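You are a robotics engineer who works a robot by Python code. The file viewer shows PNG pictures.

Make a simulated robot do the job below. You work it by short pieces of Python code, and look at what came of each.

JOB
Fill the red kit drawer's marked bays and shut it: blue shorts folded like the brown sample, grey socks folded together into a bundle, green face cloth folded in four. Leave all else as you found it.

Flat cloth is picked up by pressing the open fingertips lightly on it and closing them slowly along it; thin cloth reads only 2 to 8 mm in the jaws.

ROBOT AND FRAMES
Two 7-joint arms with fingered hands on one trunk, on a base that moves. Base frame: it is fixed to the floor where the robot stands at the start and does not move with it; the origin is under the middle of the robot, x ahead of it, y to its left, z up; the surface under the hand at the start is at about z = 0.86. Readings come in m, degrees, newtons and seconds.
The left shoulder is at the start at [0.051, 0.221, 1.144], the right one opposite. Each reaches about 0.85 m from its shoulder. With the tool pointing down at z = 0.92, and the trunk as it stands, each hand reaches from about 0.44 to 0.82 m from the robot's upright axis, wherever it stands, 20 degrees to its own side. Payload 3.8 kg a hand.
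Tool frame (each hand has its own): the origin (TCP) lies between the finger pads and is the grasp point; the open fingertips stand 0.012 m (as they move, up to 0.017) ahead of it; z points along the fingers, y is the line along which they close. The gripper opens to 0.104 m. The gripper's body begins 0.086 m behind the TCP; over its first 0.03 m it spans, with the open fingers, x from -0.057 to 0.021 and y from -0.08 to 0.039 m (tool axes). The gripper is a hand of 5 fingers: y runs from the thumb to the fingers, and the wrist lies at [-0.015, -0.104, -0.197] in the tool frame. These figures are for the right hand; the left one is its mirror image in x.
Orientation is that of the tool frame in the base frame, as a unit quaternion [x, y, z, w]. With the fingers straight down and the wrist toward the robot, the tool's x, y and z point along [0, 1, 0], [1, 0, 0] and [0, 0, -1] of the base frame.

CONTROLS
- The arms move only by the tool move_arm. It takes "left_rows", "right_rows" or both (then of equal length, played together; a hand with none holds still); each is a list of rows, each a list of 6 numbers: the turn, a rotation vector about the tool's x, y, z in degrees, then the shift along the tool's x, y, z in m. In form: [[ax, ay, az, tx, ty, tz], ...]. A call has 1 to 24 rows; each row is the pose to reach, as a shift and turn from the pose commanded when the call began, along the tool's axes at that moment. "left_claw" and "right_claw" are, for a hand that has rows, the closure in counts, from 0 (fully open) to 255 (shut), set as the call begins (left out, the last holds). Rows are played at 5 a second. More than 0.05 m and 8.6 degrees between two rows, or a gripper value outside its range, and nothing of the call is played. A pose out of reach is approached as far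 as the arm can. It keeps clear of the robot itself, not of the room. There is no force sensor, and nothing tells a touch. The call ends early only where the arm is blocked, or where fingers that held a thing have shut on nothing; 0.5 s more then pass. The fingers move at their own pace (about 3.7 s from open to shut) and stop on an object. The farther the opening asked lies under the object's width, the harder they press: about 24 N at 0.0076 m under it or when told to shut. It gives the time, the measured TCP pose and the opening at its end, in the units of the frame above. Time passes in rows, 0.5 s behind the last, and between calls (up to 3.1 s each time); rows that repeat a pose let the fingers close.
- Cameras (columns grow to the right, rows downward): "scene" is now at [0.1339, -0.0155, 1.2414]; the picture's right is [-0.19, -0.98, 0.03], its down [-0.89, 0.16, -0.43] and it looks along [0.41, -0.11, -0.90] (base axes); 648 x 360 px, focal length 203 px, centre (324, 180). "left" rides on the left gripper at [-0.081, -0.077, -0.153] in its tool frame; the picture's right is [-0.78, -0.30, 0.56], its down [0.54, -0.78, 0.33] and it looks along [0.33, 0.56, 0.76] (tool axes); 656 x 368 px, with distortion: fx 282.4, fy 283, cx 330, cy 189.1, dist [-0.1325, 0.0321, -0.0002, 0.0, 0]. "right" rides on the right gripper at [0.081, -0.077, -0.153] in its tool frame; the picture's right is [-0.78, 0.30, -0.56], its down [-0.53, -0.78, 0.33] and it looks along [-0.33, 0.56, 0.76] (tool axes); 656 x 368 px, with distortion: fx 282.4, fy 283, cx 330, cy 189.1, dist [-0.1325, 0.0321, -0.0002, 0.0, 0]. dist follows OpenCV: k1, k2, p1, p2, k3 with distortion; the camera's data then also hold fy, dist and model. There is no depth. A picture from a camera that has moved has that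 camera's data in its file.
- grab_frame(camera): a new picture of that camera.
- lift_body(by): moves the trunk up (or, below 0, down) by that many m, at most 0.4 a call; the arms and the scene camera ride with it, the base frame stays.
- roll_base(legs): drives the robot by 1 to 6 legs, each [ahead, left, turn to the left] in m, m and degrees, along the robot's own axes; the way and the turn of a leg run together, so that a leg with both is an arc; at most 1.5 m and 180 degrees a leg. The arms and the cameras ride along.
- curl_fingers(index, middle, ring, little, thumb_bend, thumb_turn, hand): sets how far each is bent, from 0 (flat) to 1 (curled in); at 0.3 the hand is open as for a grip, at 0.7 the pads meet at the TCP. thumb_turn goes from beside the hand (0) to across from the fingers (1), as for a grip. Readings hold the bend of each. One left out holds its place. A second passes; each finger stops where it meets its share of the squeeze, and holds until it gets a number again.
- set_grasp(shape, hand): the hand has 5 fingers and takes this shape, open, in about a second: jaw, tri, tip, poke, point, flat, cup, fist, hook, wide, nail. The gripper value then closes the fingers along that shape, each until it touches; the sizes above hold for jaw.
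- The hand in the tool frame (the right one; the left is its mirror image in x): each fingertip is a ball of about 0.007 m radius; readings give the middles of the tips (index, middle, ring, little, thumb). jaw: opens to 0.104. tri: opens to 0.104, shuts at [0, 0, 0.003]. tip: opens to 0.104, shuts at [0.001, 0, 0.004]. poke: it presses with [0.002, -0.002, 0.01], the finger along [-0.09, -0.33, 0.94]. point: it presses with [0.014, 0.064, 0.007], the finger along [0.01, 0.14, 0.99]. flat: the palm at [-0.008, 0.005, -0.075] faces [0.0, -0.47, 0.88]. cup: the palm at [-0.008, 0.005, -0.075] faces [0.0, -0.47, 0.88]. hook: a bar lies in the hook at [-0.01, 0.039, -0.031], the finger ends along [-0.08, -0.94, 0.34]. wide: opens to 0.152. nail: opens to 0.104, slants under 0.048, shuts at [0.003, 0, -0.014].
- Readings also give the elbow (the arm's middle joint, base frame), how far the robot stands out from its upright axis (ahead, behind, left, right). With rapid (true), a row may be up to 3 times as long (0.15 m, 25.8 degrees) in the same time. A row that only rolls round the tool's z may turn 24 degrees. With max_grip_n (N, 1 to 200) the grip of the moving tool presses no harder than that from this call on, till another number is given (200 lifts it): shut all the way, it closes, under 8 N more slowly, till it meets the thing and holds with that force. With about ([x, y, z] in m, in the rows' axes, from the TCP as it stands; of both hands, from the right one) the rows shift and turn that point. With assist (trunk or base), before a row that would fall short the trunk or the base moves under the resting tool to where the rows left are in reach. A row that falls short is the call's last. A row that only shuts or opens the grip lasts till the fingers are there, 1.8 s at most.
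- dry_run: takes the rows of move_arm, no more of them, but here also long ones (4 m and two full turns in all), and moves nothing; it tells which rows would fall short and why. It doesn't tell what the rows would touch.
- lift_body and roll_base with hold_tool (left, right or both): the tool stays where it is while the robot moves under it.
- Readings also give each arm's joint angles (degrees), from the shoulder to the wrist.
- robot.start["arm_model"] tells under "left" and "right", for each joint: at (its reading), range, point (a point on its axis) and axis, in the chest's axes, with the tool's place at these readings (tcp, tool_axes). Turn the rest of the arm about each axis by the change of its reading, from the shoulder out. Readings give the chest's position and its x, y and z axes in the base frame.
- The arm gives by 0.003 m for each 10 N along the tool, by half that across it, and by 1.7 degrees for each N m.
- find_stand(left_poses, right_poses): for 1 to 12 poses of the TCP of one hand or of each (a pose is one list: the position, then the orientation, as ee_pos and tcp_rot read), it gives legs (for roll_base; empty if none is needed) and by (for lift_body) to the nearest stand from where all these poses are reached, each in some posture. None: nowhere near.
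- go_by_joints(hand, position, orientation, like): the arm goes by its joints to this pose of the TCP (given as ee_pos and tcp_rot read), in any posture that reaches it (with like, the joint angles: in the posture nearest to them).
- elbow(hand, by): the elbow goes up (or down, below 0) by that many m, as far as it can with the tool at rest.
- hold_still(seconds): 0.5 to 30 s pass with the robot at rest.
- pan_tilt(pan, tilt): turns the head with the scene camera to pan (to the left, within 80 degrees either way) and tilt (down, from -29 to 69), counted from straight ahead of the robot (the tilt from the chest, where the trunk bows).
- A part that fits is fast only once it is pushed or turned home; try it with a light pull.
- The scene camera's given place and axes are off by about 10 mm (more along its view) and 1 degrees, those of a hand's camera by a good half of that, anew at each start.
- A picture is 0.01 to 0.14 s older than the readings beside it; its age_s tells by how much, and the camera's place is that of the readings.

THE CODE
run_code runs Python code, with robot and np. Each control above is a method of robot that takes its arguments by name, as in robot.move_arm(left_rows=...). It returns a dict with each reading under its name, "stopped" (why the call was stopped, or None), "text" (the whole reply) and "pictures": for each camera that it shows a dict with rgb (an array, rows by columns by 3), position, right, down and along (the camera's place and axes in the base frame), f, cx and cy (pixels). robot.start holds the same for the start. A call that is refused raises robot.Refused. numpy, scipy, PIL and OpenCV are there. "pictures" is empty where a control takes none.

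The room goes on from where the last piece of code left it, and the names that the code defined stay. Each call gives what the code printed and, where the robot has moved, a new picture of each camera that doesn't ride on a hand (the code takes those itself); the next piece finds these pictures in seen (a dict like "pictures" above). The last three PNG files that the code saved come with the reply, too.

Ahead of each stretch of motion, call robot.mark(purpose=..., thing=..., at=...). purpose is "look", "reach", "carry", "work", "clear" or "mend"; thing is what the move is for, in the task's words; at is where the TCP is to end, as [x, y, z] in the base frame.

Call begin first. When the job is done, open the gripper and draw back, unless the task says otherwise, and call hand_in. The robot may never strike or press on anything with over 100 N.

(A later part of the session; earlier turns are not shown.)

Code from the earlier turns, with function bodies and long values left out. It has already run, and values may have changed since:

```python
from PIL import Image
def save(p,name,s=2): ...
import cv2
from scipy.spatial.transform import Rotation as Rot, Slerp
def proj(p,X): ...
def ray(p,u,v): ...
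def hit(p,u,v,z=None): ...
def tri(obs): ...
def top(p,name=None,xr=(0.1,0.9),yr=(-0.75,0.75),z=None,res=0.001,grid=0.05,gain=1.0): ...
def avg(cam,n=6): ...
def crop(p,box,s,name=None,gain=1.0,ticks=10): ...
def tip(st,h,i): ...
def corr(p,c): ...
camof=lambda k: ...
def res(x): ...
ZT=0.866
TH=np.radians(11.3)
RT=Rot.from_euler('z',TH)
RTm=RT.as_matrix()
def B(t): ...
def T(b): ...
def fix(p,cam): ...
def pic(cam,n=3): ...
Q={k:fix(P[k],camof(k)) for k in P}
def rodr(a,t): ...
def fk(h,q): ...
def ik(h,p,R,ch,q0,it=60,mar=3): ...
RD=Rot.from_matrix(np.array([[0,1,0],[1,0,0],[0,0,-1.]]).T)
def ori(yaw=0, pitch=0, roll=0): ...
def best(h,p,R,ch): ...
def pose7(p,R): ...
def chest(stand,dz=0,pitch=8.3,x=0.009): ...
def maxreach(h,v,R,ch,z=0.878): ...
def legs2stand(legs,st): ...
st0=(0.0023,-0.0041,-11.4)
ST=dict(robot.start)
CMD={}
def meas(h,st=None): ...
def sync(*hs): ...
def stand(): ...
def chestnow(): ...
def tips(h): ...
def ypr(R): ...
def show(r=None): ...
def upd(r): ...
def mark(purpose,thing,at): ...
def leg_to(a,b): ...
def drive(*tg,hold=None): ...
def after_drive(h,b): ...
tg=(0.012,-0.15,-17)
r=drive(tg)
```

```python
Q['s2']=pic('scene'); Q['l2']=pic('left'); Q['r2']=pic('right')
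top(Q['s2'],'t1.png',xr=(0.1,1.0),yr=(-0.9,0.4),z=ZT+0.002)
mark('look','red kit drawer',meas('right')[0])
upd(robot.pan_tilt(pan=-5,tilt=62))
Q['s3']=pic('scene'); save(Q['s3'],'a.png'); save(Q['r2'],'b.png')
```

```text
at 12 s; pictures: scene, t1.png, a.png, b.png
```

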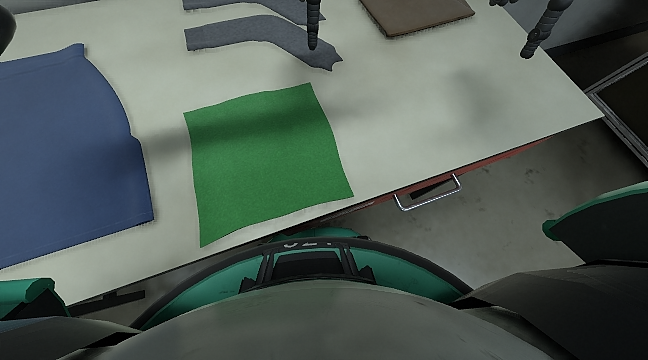

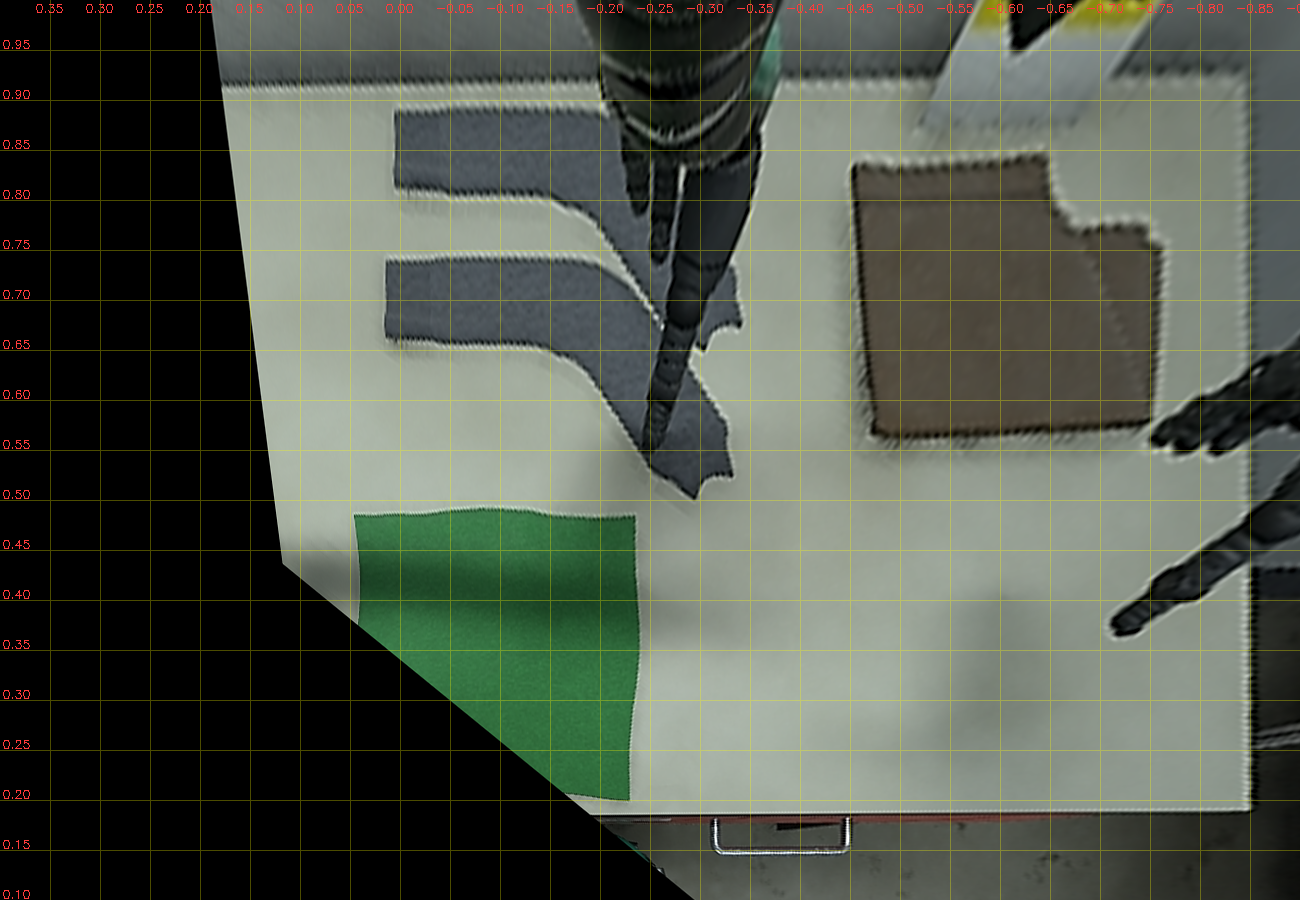

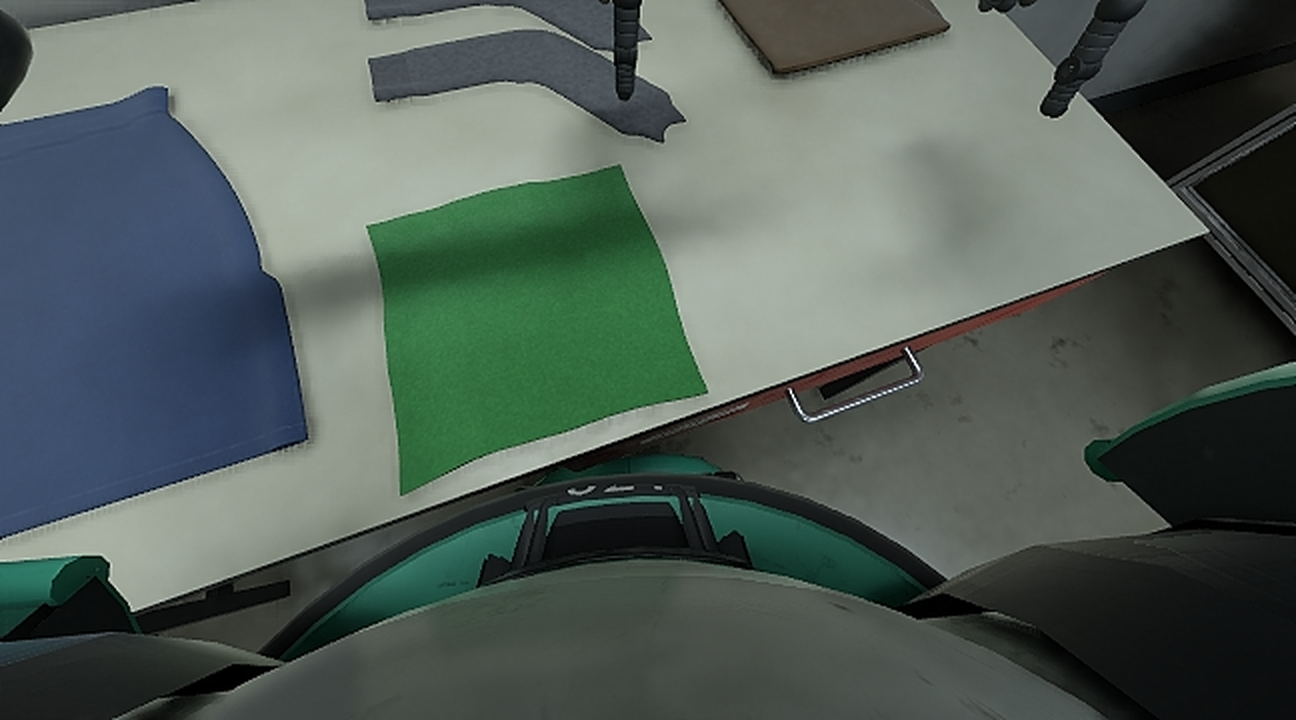

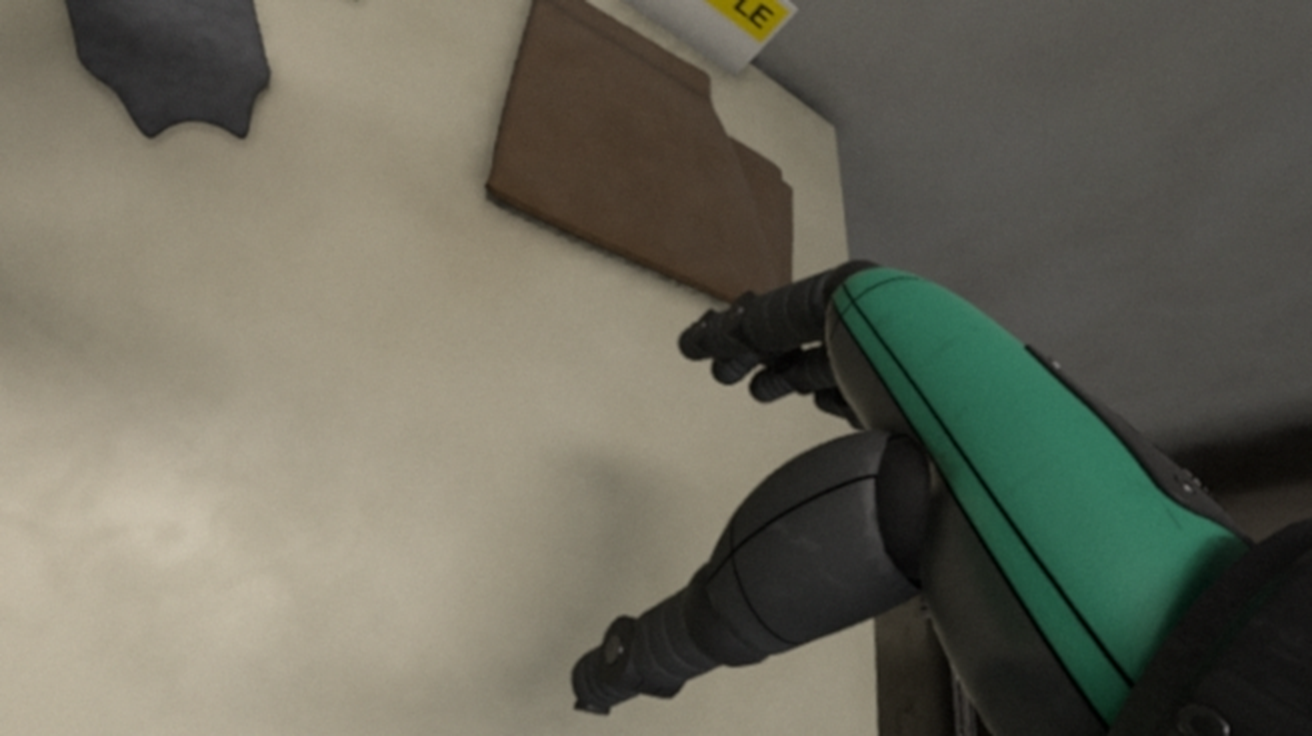

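```python
ch=chestnow()
for v in (-0.035,-0.06):
    print(' L',v,[(y,r,round(maxreach('left',v,ori(y,0,r),ch),3)) for y,r in [(0,0),(-10,10),(-20,15),(-20,25),(-30,20),(-30,30),(-40,30),(-40,40),(-60,45)]])
print(' R',[(y,r,round(maxreach('right',-0.30,ori(y,0,r),ch),3)) for y,r in [(-40,0),(-20,0),(0,0),(30,0),(20,-15),(35,-15),(35,-30)]])
def rows_for(h,poses):
    p0,R0=CMD[h]
    return [[float(a) for a in np.r_[(R0.inv()*R).as_rotvec(degrees=True),R0.inv().apply(np.asarray(p)-p0)]] for p,R in poses]
for u,y,r_ in [(0.82,0,0),(0.83,-10,0),(0.835,-30,25),(0.845,-30,30),(0.85,-40,35)]:
    r=robot.dry_run(left_rows=rows_for('left',[([0.7,-0.05,0.96],ori(y,0,r_/2)),([u,-0.04,0.90],ori(y,0,r_)),([u,-0.04,0.875],ori(y,0,r_))])); print(u,y,r_,r['text'])
r=robot.dry_run(right_rows=rows_for('right',[([0.705,-0.297,0.92],ori(-20)),([0.705,-0.297,0.875],ori(-20))])); print(r['text'],r.keys())
crop(Q['r2'],(225,0,425,170),6,'c.png',1.7);
```

```text
L -0.035 [(0, 0, 0.824), (-10, 10, 0.822), (-20, 15, 0.828), (-20, 25, 0.829), (-30, 20, 0.835), (-30, 30, 0.842), (-40, 30, 0.849), (-40, 40, 0.859), (-60, 45, 0.879)]
 L -0.06 [(0, 0, 0.819), (-10, 10, 0.815), (-20, 15, 0.821), (-20, 25, 0.821), (-30, 20, 0.828), (-30, 30, 0.835), (-40, 30, 0.844), (-40, 40, 0.852), (-60, 45, 0.873)]
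 R [(-40, 0, 0.705), (-20, 0, 0.721), (0, 0, 0.724), (30, 0, 0.701), (20, -15, 0.729), (35, -15, 0.726), (35, -30, 0.75)]
0.82 0 0 every row is in reach
left fingertips at the last pose, as now bent (base frame): [[0.87, 0.127, 0.873], [0.867, 0.144, 0.872], [0.865, 0.161, 0.876], [0.859, 0.175, 0.895], [0.754, 0.11, 0.874]]
0.83 -10 0 left hand would fall short: row 2, 3 (row 2: the arm is stretched; short by 0.005 m and 0.0 degrees; the last pose is in reach with the trunk moved by -0.15 m; with assist the robot looks for a place from which the rows are in reach)
left fingertips at the last pose, as now bent (base frame): [[0.88, 0.119, 0.873], [0.88, 0.136, 0.872], [0.881, 0.153, 0.876], [0.877, 0.168, 0.895], [0.762, 0.122, 0.874]]
0.835 -30 25 every row is in reach
left fingertips at the last pose, as now bent (base frame): [[0.88, 0.102, 0.871], [0.886, 0.117, 0.877], [0.891, 0.129, 0.888], [0.89, 0.136, 0.911], [0.771, 0.144, 0.874]]
0.845 -30 30 left hand would fall short: row 3 (row 3: the arm is stretched; short by 0.025 m and 0.0 degrees; the last pose is in reach with the trunk moved by -0.15 m; with assist the robot looks for a place from which the rows are in reach)
left fingertips at the last pose, as now bent (base frame): [[0.89, 0.104, 0.87], [0.896, 0.119, 0.878], [0.901, 0.13, 0.89], [0.899, 0.135, 0.914], [0.781, 0.146, 0.874]]
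0.85 -40 35 every row is in reach
left fingertips at the last pose, as now bent (base frame): [[0.89, 0.097, 0.87], [0.898, 0.109, 0.879], [0.905, 0.119, 0.892], [0.903, 0.122, 0.916], [0.79, 0.157, 0.874]]
every row is in reach
right fingertips at the last pose, as now bent (base frame): [[0.807, -0.156, 0.872], [0.805, -0.173, 0.871], [0.803, -0.19, 0.875], [0.799, -0.204, 0.894], [0.69, -0.144, 0.873]] dict_keys(['stopped', 'text', 'every row is in reach', 'right fingertips at the last pose, as now bent (base frame)', 'pictures'])
at 12 s; pictures: scene, c.png
```

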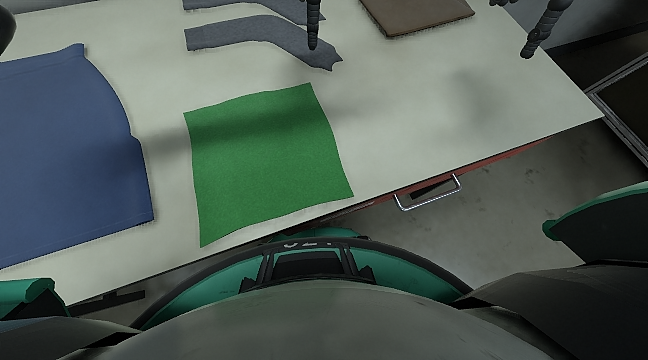

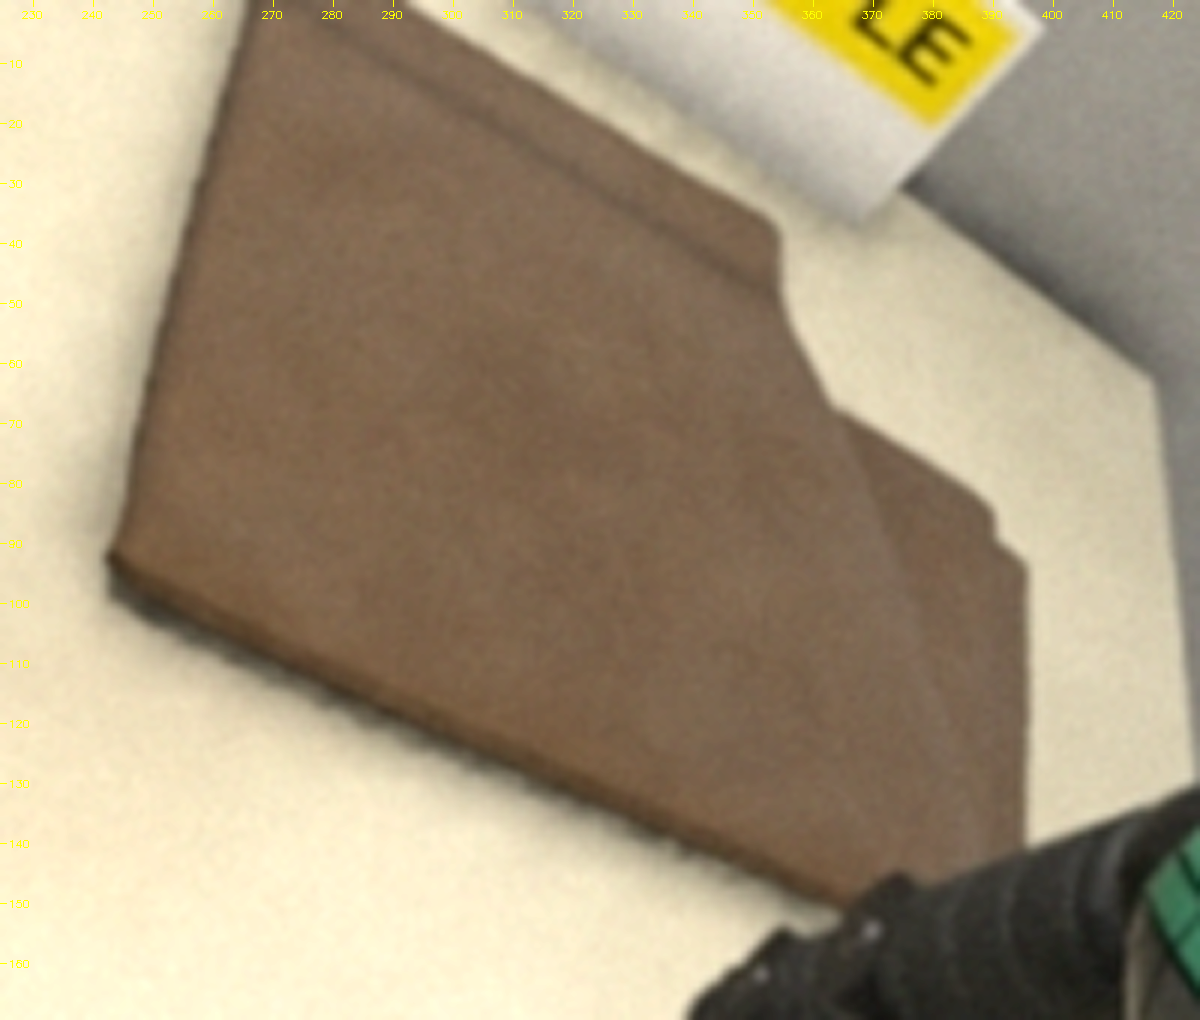

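```python
from scipy.interpolate import PchipInterpolator, CubicSpline
def curve(poses,knots=None):
    ps=np.array([p for p,R in poses],float); R0=poses[0][1]
    if knots is None:
        d=[np.linalg.norm(ps[i+1]-ps[i])+0.25*(poses[i][1].inv()*poses[i+1][1]).magnitude()+1e-6 for i in range(len(ps)-1)]
        knots=np.r_[0,np.cumsum(d)]/np.sum(d)
    f=PchipInterpolator(knots,ps); sl=Slerp(knots,Rot.concatenate([R for p,R in poses]))
    return lambda s:(f(np.clip(s,0,1)),sl(float(np.clip(s,0,knots[-1]))))
def sample(fs,v=0.04,w=7.5,ease=(2,3),nmin=1):
    ss=np.linspace(0,1,241); c=np.zeros(240)
    for f in fs.values():
        ps=[f(s) for s in ss]
        c=np.maximum(c,[max(np.linalg.norm(ps[i+1][0]-ps[i][0])/v,np.degrees((ps[i][1].inv()*ps[i+1][1]).magnitude())/w) for i in range(240)])
    L=np.r_[0,np.cumsum(c+1e-9)]; n=nmin
    while True:
        k=np.arange(1,n+1); sp=np.minimum(1,np.minimum(k/(ease[0]+0.0 if ease[0] else 1),(n+1-k)/(ease[1]+0.0 if ease[1] else 1)))
        if sp.sum()>=L[-1]-1e-6: break
        n+=1
    s=np.interp(np.cumsum(sp)/sp.sum()*L[-1],L,ss)
    return {h:[f(a) for a in s] for h,f in fs.items()}
def plan(left=None,right=None,knots=None,**kw):
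    fs={}
    for h,wp in(('left',left),('right',right)):
        if wp is not None: fs[h]=wp if callable(wp) else curve([CMD[h]]+[(np.array(p,float),R) for p,R in wp],knots)
    return sample(fs,**kw)
def dry(pl):
    n=len(next(iter(pl.values()))); idx=np.unique(np.round(np.linspace(0,n-1,min(n,24))).astype(int))
    r=robot.dry_run(**{h+'_rows':rows_for(h,[ps[i] for i in idx]) for h,ps in pl.items()})
    t='\n'.join(l for l in r['text'].split('\n') if 'fingertips' not in l); print(n,'rows:',t); return 'every row is in reach' in r['text']
def claw(wd): return int(np.clip(round(255*(1-wd/0.104)),0,255))
def play(pl,lw=None,rw=None,quiet=False,**kw):
    n=len(next(iter(pl.values()))); k=int(np.ceil(n/24)); cuts=np.round(np.linspace(0,n,k+1)).astype(int)
    for a,b in zip(cuts[:-1],cuts[1:]):
        args={h+'_rows':rows_for(h,ps[a:b]) for h,ps in pl.items()}
        if a==0:
            if lw is not None: args['left_claw']=claw(lw)
            if rw is not None: args['right_claw']=claw(rw)
        r=upd(robot.move_arm(**args,**kw))
        if r['stopped']:
            sync(*pl.keys()); break
        for h,ps in pl.items(): CMD[h]=(np.array(ps[b-1][0],float),ps[b-1][1])
    if not quiet: show(r)
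    return r
def stay(n,*hs): return {h:[CMD[h]]*n for h in hs}
GL=np.array([0.842,-0.042,0]); GR=np.array([0.706,-0.296,0]); OL=ori(-47,-2,32); OR=ori(-22)
Z=lambda z:np.array([0,0,z])
full=plan(left=[(GL+[-0.06,-0.01,0.95],OL),(GL+Z(0.905),OL),(GL+Z(0.868),OL)],right=[(GR+[-0.06,-0.03,0.96],OR),(GR+Z(0.91),OR),(GR+Z(0.868),OR)],knots=[0,0.7,0.9,1])
if dry(full):
    pl=plan(left=[(GL+[-0.06,-0.01,0.95],OL),(GL+Z(0.905),OL)],right=[(GR+[-0.06,-0.03,0.96],OR),(GR+Z(0.91),OR)],knots=[0,0.78,1])
    mark('reach','grey socks',GL+Z(0.905))
    play(pl,lw=0.056,rw=0.056)
    print(ST['left_fingertips'],ST['right_fingertips']); print(tips('left'),tips('right'))
    Q['l3']=pic('left');Q['r3']=pic('right'); save(Q['l3'],'a.png');save(Q['r3'],'b.png'); SS={'3':dict(ST)}
```

```text
15 rows: every row is in reach
left [ 0.8427 -0.0418  0.9052] [-47.1  -2.1  32.2] err [0.0007 0.0002 0.0002] w 0.0552 q [89.4, 17.9, -78.4, 31.1, 60.6, -44.2, -23.3]
right [ 0.7053 -0.2964  0.91  ] [-22.2  -0.2  -0.1] err [-0.0007 -0.0004 -0.    ] w 0.055 q [85.8, -1.8, -64.7, 37.5, 36.1, -68.3, 46.5]
stand [  0.006  -0.095 -14.7  ] chest [ 0.0191 -0.0977  1.1498] t 15.8
[[-0.0061, 0.0351, 0.004], [0.0109, 0.0344, 0.0042], [0.0275, 0.037, 0.0], [0.0413, 0.0386, -0.0125], [0.0001, -0.0363, 0.0034]] [[0.0065, 0.0345, 0.0034], [-0.0112, 0.034, 0.0043], [-0.0266, 0.0349, 0.0002], [-0.0419, 0.0363, -0.0121], [-0.0001, -0.0365, 0.0029]]
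[[ 0.8642 -0.0694  0.8973]
 [ 0.8746 -0.0593  0.9062]
 [ 0.8853 -0.0535  0.9185]
 [ 0.8905 -0.0517  0.9364]
 [ 0.8194 -0.0139  0.9037]] [[ 0.7397 -0.3034  0.9064]
 [ 0.7325 -0.3196  0.9056]
 [ 0.7276 -0.3342  0.9097]
 [ 0.7231 -0.3489  0.922 ]
 [ 0.6714 -0.2828  0.9072]]
at 16 s; pictures: scene, a.png, b.png
```

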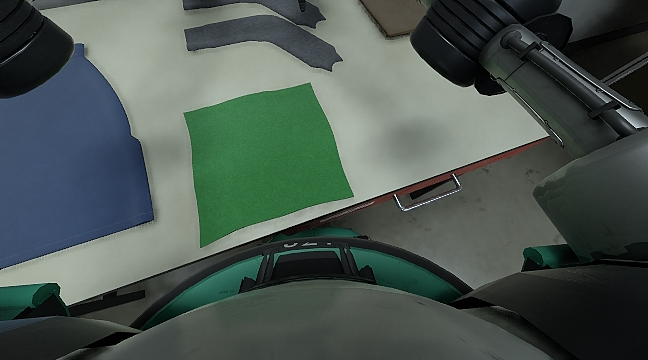

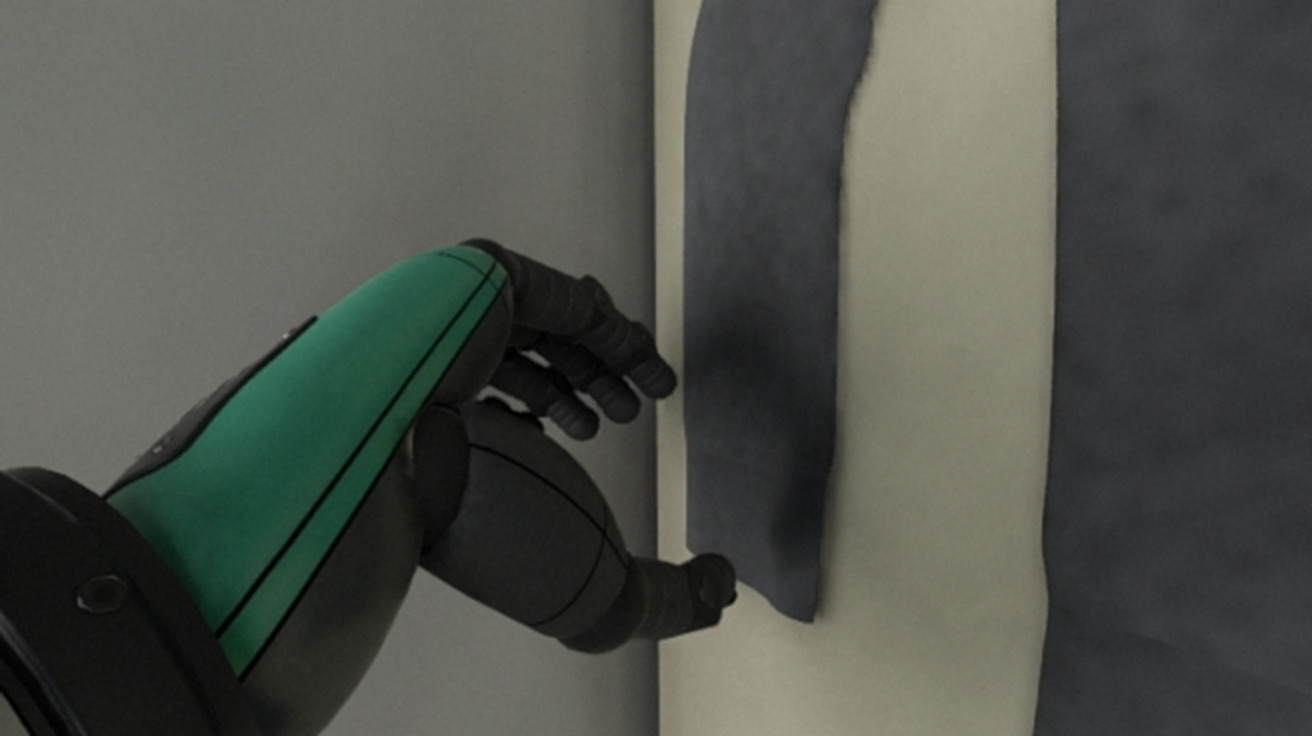

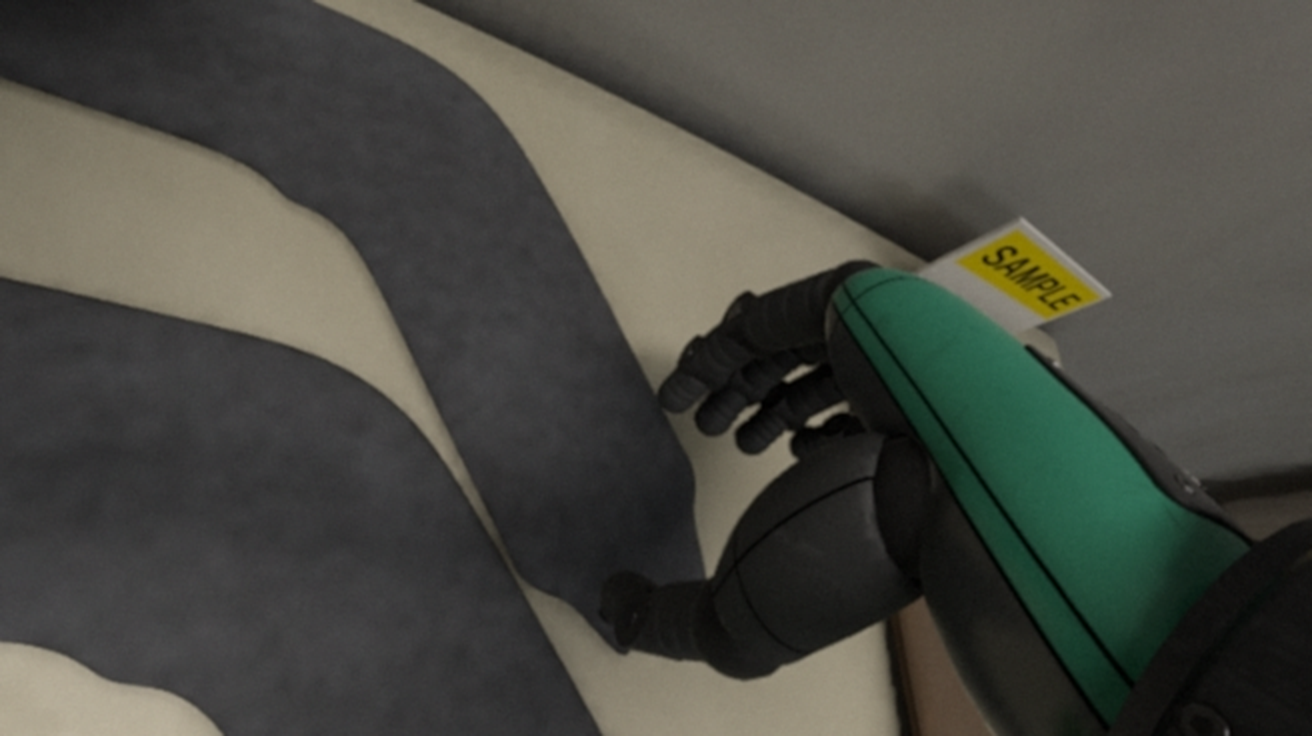

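```python
top(Q['l3'],'t1.png',xr=(0.6,0.95),yr=(-0.4,0.1),z=ZT+0.002,res=0.0005)
top(Q['r3'],'t2.png',xr=(0.6,0.95),yr=(-0.4,0.1),z=ZT+0.002,res=0.0005)
ims=[]
for k,h,box in(('l3','left',(250,150,400,330)),('r3','right',(280,150,430,330))):
    im=crop(Q[k],box,5,None,2.2)
    for t in tips(h):
        uv=proj(Q[k],t); d=np.linalg.norm(t-Q[k]['position'])
        cv2.circle(im,(int((uv[0]-box[0]+.5)*5),int((uv[1]-box[1]+.5)*5)),int(5*283*0.007/d),(255,0,0),1)
    ims.append(im)
Image.fromarray(np.hstack(ims)).save('c.png')
```

```text
at 16 s; pictures: t1.png, t2.png, c.png
```

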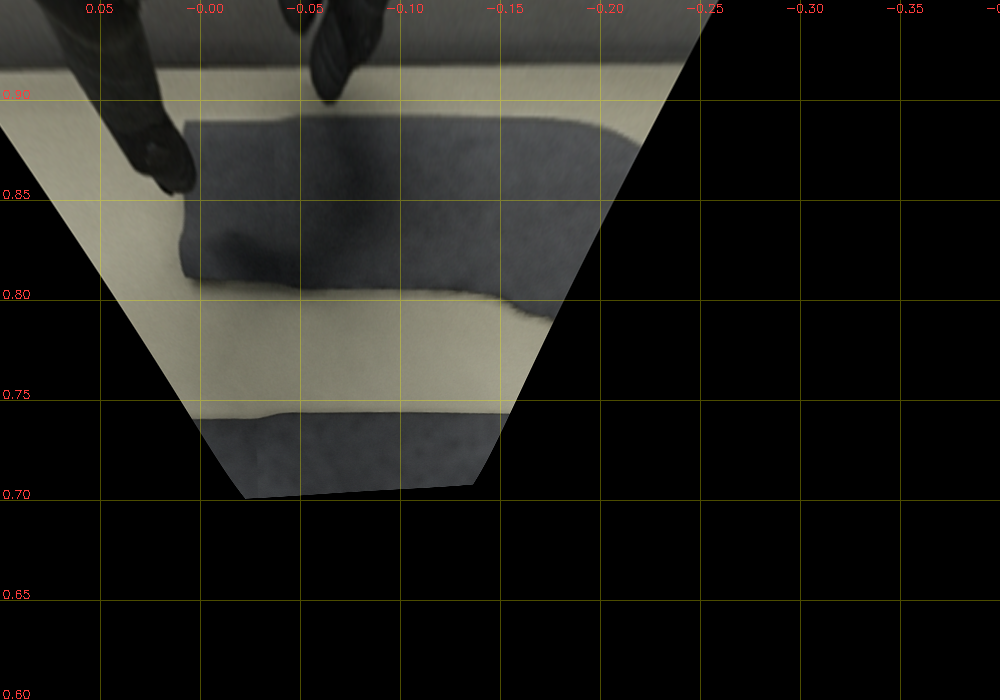

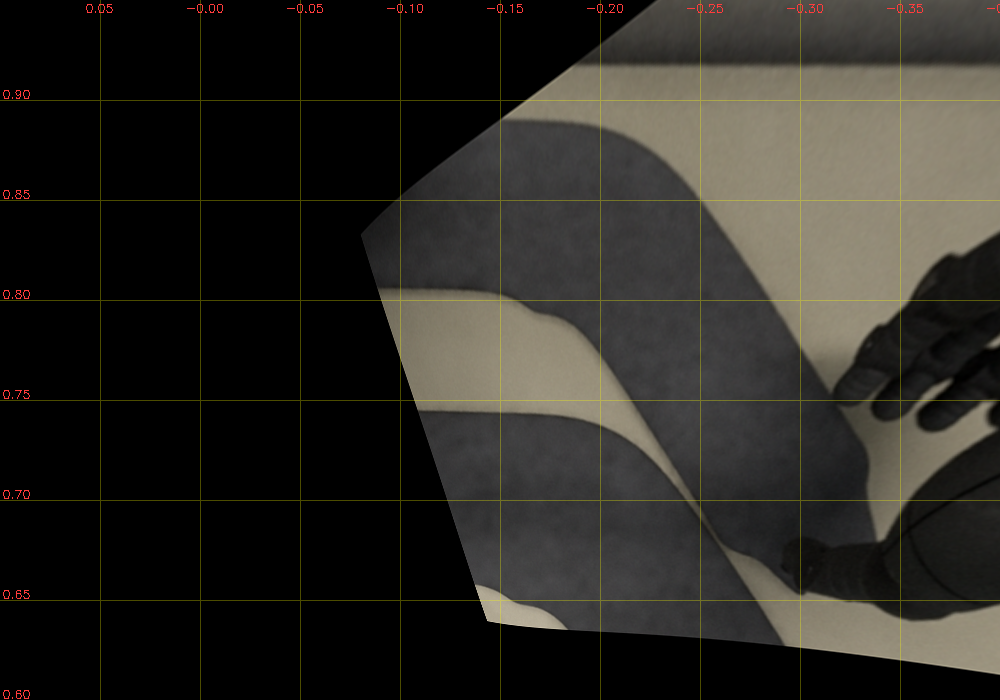

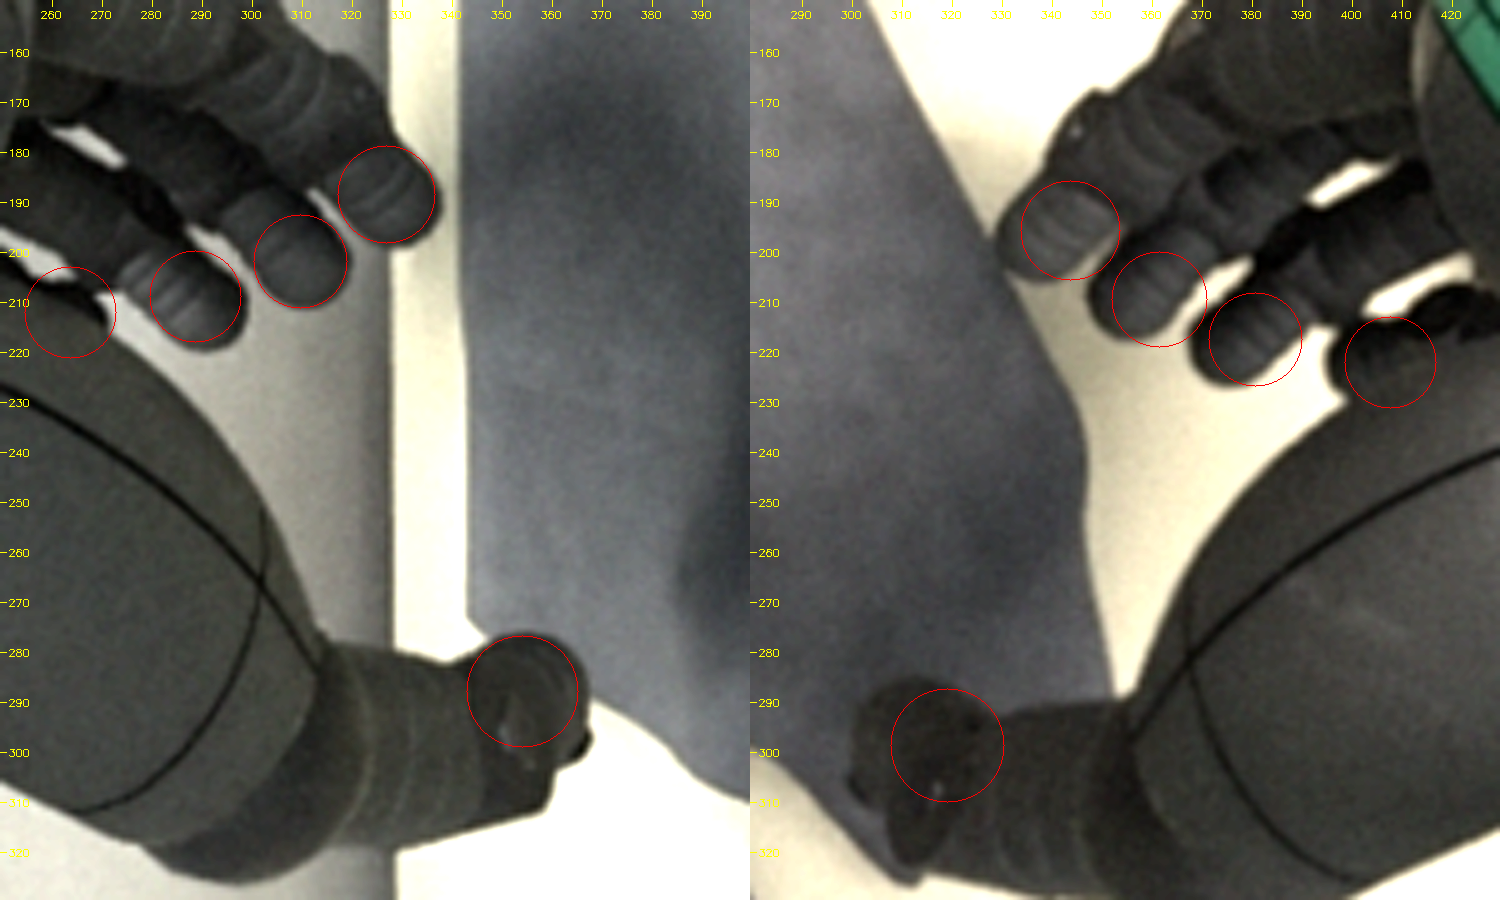

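```python
GL=np.array([0.843,-0.043,0]); GR=np.array([0.714,-0.289,0]); OL=ori(-47,-5,32); OR=ori(-22)
for OL in (ori(-47,-5,32),ori(-50,-5,34),ori(-54,-5,35)):
    pl=plan(left=[(GL+Z(0.8745),OL)],right=[(GR+Z(0.874),OR)],v=0.012,ease=(1,2))
    if dry(pl):
        mark('reach','grey socks',GL+Z(0.8745))
        play(pl); print(tips('left'),tips('right'),ST['left_bend'],ST['right_bend'])
        Q['l4']=pic('left');Q['r4']=pic('right'); save(Q['l4'],'a.png');save(Q['r4'],'b.png'); SS['4']=dict(ST)
        break
```

```text
4 rows: every row is in reach
left [ 0.843  -0.044   0.8802] [-47.1  -4.2  32.5] err [ 0.     -0.001   0.0057] w 0.055 q [89.3, 6.6, -75.5, 10.5, 65.1, -40.2, -35.6]
right [ 0.7129 -0.2889  0.8757] [-22.2   0.1  -0.1] err [-0.0011  0.0001  0.0017] w 0.0549 q [87.1, -7.3, -73.3, 25.4, 43.0, -59.9, 46.4]
stand [  0.006  -0.095 -14.7  ] chest [ 0.0178 -0.0973  1.1492] t 17.1
[[ 0.8644 -0.0695  0.8719]
 [ 0.8749 -0.0615  0.88  ]
 [ 0.8859 -0.0561  0.8922]
 [ 0.8914 -0.0549  0.91  ]
 [ 0.8196 -0.0161  0.8801]] [[ 0.7473 -0.2959  0.8723]
 [ 0.7402 -0.3121  0.8715]
 [ 0.7352 -0.3267  0.8756]
 [ 0.7307 -0.3414  0.8879]
 [ 0.6791 -0.2752  0.8727]] [0.49, 0.49, 0.49, 0.49, 0.49, 1.0] [0.49, 0.49, 0.49, 0.49, 0.5, 1.0]
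at 17 s; pictures: scene, a.png, b.png
```

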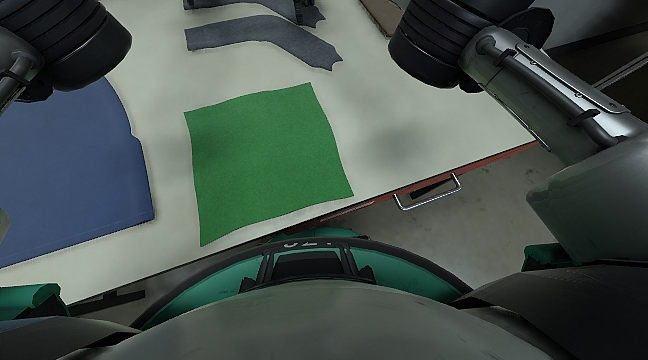

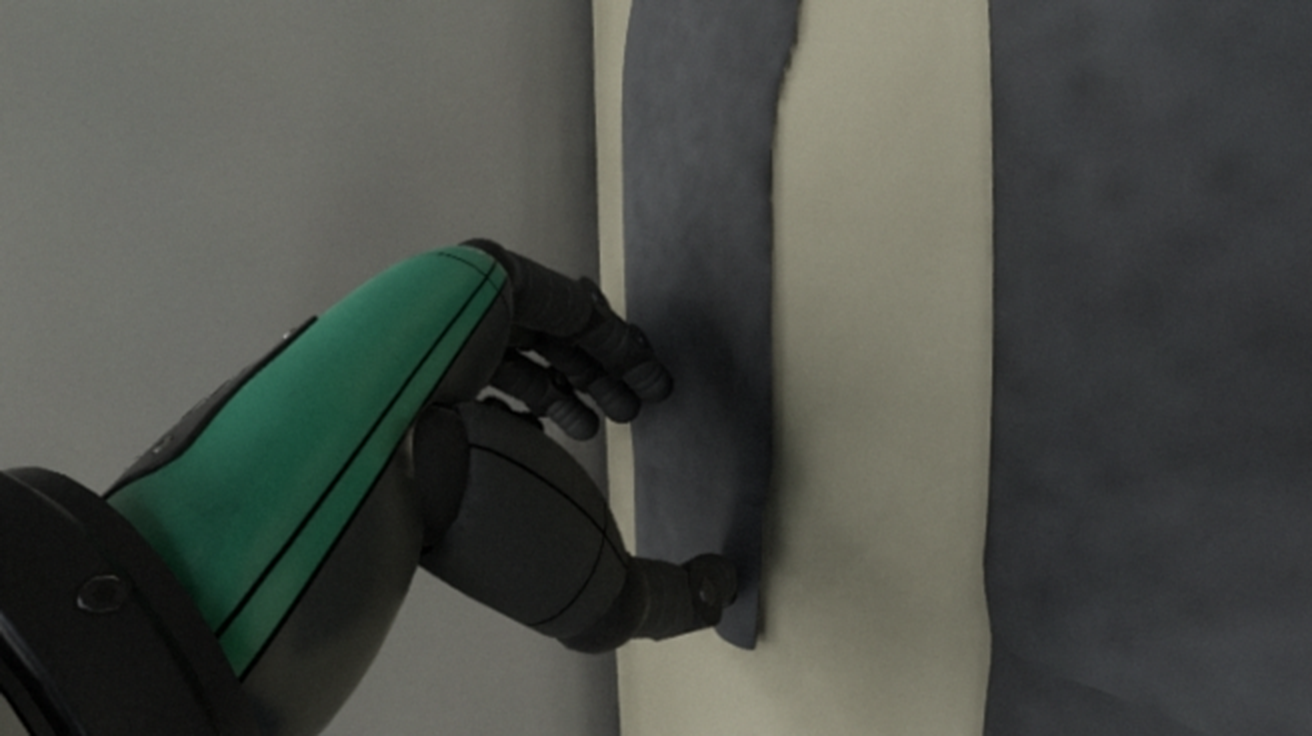

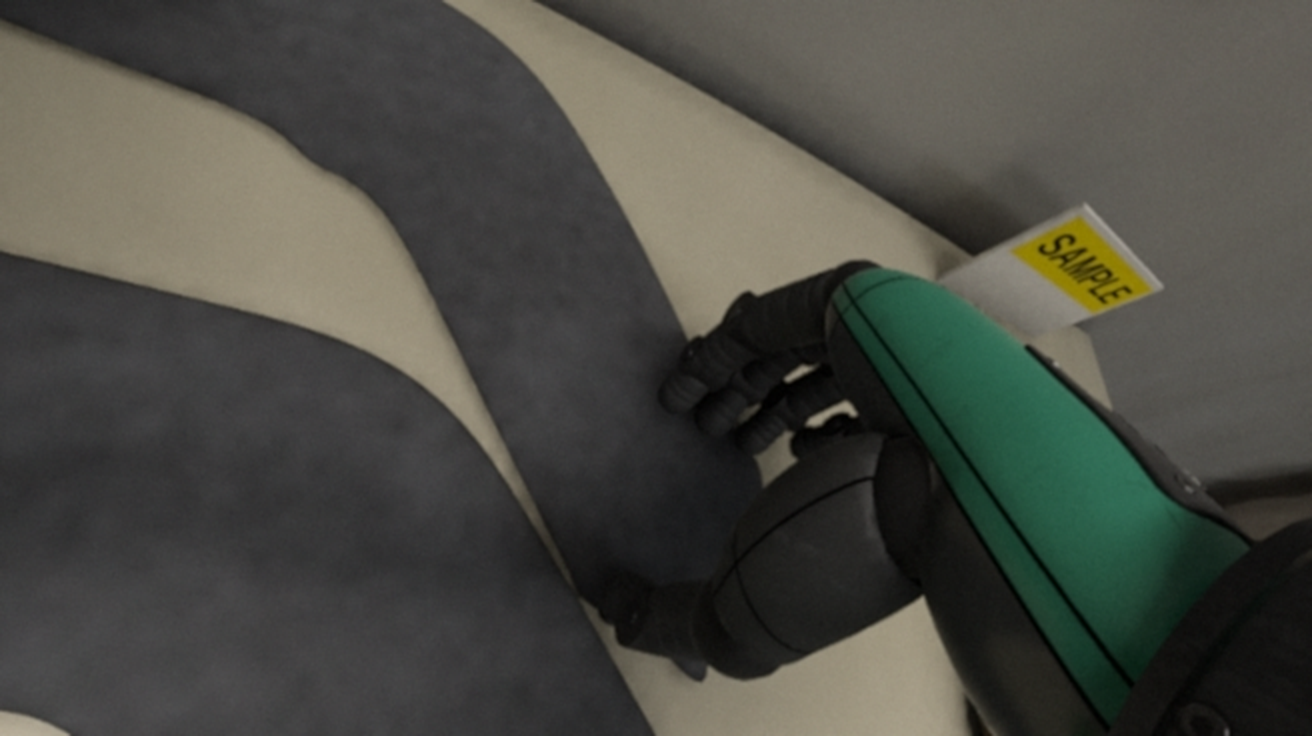

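```python
ZT=0.8635
mark('reach','grey socks',GL+Z(0.874))
pl=plan(left=[(GL+Z(0.874),ori(-47,3,31))],v=0.012,w=4,ease=(1,1))
play(pl); print(tips('left'))
pl={'left':[(GL+Z(0.874),ori(-47,a,31)) for a in (3.5,4,4.7,5.5,6.5,7.5,8,8,8,8,8,8)],'right':[(GR+Z(0.8735),OR)]*12}
play(pl,lw=0,rw=0); print(tips('left'),tips('right'),ST['left_bend'],ST['right_bend'])
Q['l5']=pic('left');Q['r5']=pic('right'); save(Q['l5'],'a.png');save(Q['r5'],'b.png')
```

```text
left [ 0.8439 -0.0435  0.8777] [-47.1   3.2  31.1] err [ 0.0009 -0.0005  0.0037] w 0.0558 q [86.8, 21.4, -82.2, 35.6, 62.0, -36.3, -17.6]
right [ 0.7137 -0.289   0.8759] [-22.2   0.2  -0.1] err [-0.0003 -0.      0.0019] w 0.0554 q [87.2, -7.3, -73.3, 25.6, 42.9, -59.9, 46.6]
stand [  0.006  -0.095 -14.7  ] chest [ 0.0184 -0.0973  1.1492] t 18.3
[[ 0.8659 -0.0723  0.8726]
 [ 0.8756 -0.0608  0.8817]
 [ 0.8858 -0.054   0.894 ]
 [ 0.8901 -0.0508  0.9119]
 [ 0.8207 -0.0158  0.8728]]
left [ 0.8431 -0.0442  0.8786] [-47.1   8.3  31.1] err [ 0.0001 -0.0012  0.0046] w 0.0 q [85.2, 26.2, -82.3, 43.3, 56.8, -32.2, -9.6]
right [ 0.7134 -0.2889  0.8763] [-22.2   0.2   0. ] err [-0.0006  0.0001  0.0028] w 0.0 q [87.3, -7.5, -73.2, 25.1, 43.1, -59.9, 46.2]
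stand [  0.006  -0.095 -14.7  ] chest [ 0.0181 -0.0974  1.1492] t 21.2
[[ 0.8424 -0.0492  0.8718]
 [ 0.8448 -0.0334  0.882 ]
 [ 0.8588 -0.0271  0.8912]
 [ 0.8638 -0.0216  0.9108]
 [ 0.8367 -0.0367  0.8745]] [[ 0.7192 -0.285   0.8715]
 [ 0.7122 -0.3015  0.8712]
 [ 0.7034 -0.3134  0.8754]
 [ 0.6991 -0.3293  0.8883]
 [ 0.7033 -0.286   0.8727]] [0.7, 0.74, 0.72, 0.72, 0.69, 1.0] [0.69, 0.7, 0.72, 0.72, 0.7, 1.0]
at 22 s; pictures: scene, a.png, b.png
```

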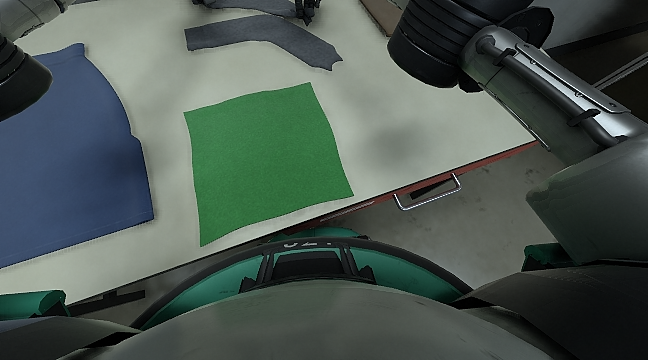

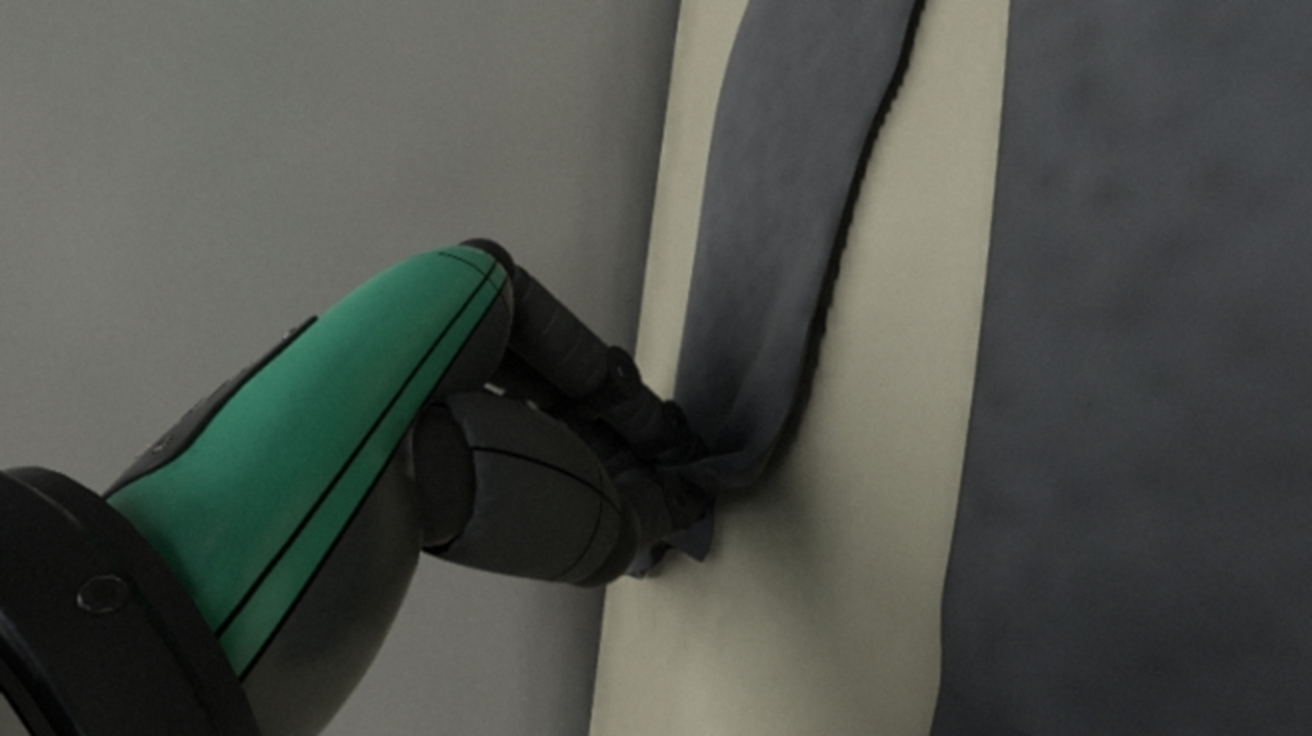

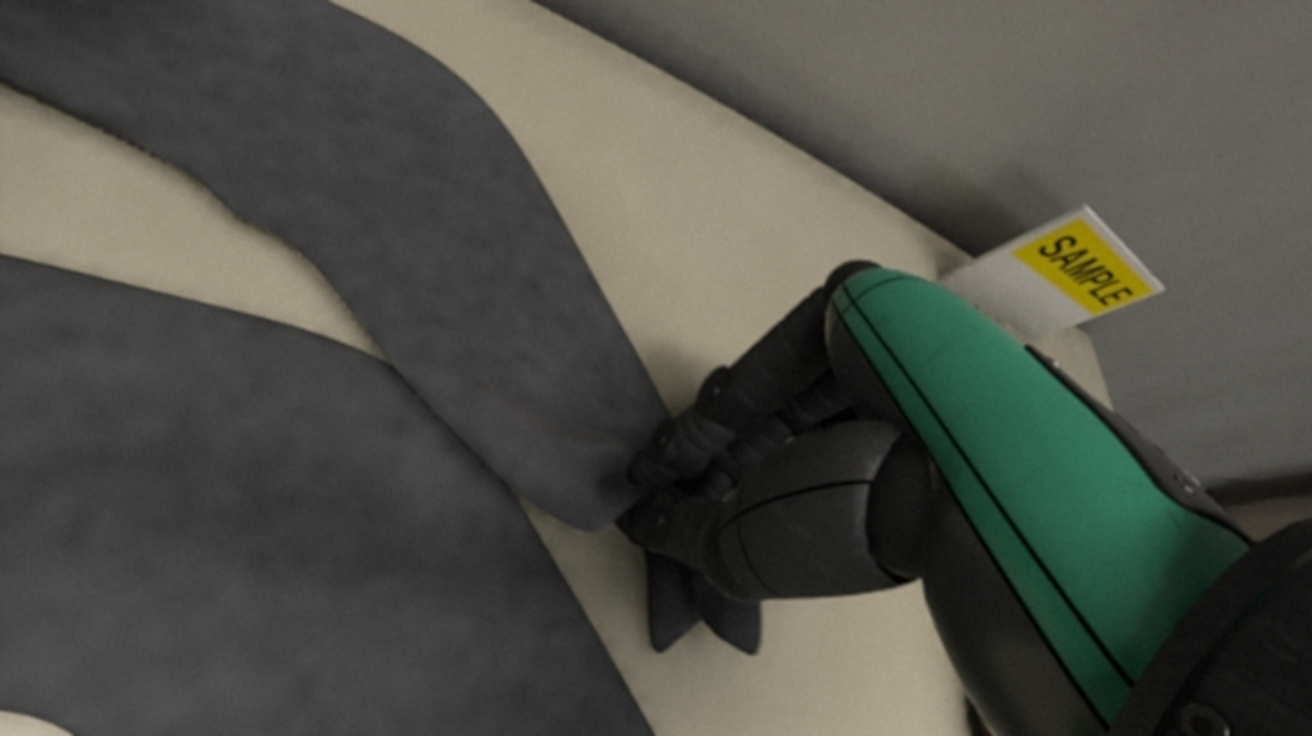

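```python
OL=ori(-47,6,31); D=np.array([-0.148,0.009,0])
mark('carry','grey socks',GL+D+Z(0.885))
pl=plan(left=[(GL+[-0.008,-0.004,0.90],OL),(GL+[-0.06,-0.018,0.955],OL)],right=[(GR+[-0.006,0,0.90],OR),(GR+[-0.057,-0.012,0.955],OR)],v=0.022)
if dry(pl):
    play(pl)
    Q['l6']=pic('left');Q['r6']=pic('right'); save(Q['l6'],'a.png');save(Q['r6'],'b.png')
```

```text
7 rows: every row is in reach
left [ 0.783  -0.0609  0.9552] [-47.1   6.1  31. ] err [0.     0.0001 0.0002] w 0.0 q [91.9, 37.8, -83.5, 71.4, 50.3, -49.1, 4.8]
right [ 0.6569 -0.3008  0.9549] [-22.2  -0.1   0.1] err [-0.0001  0.0002 -0.0001] w 0.0 q [91.5, 13.8, -76.8, 64.7, 48.0, -77.1, 58.3]
stand [  0.006  -0.095 -14.7  ] chest [ 0.0195 -0.0975  1.1489] t 24.2
at 24 s; pictures: scene, a.png, b.png
```

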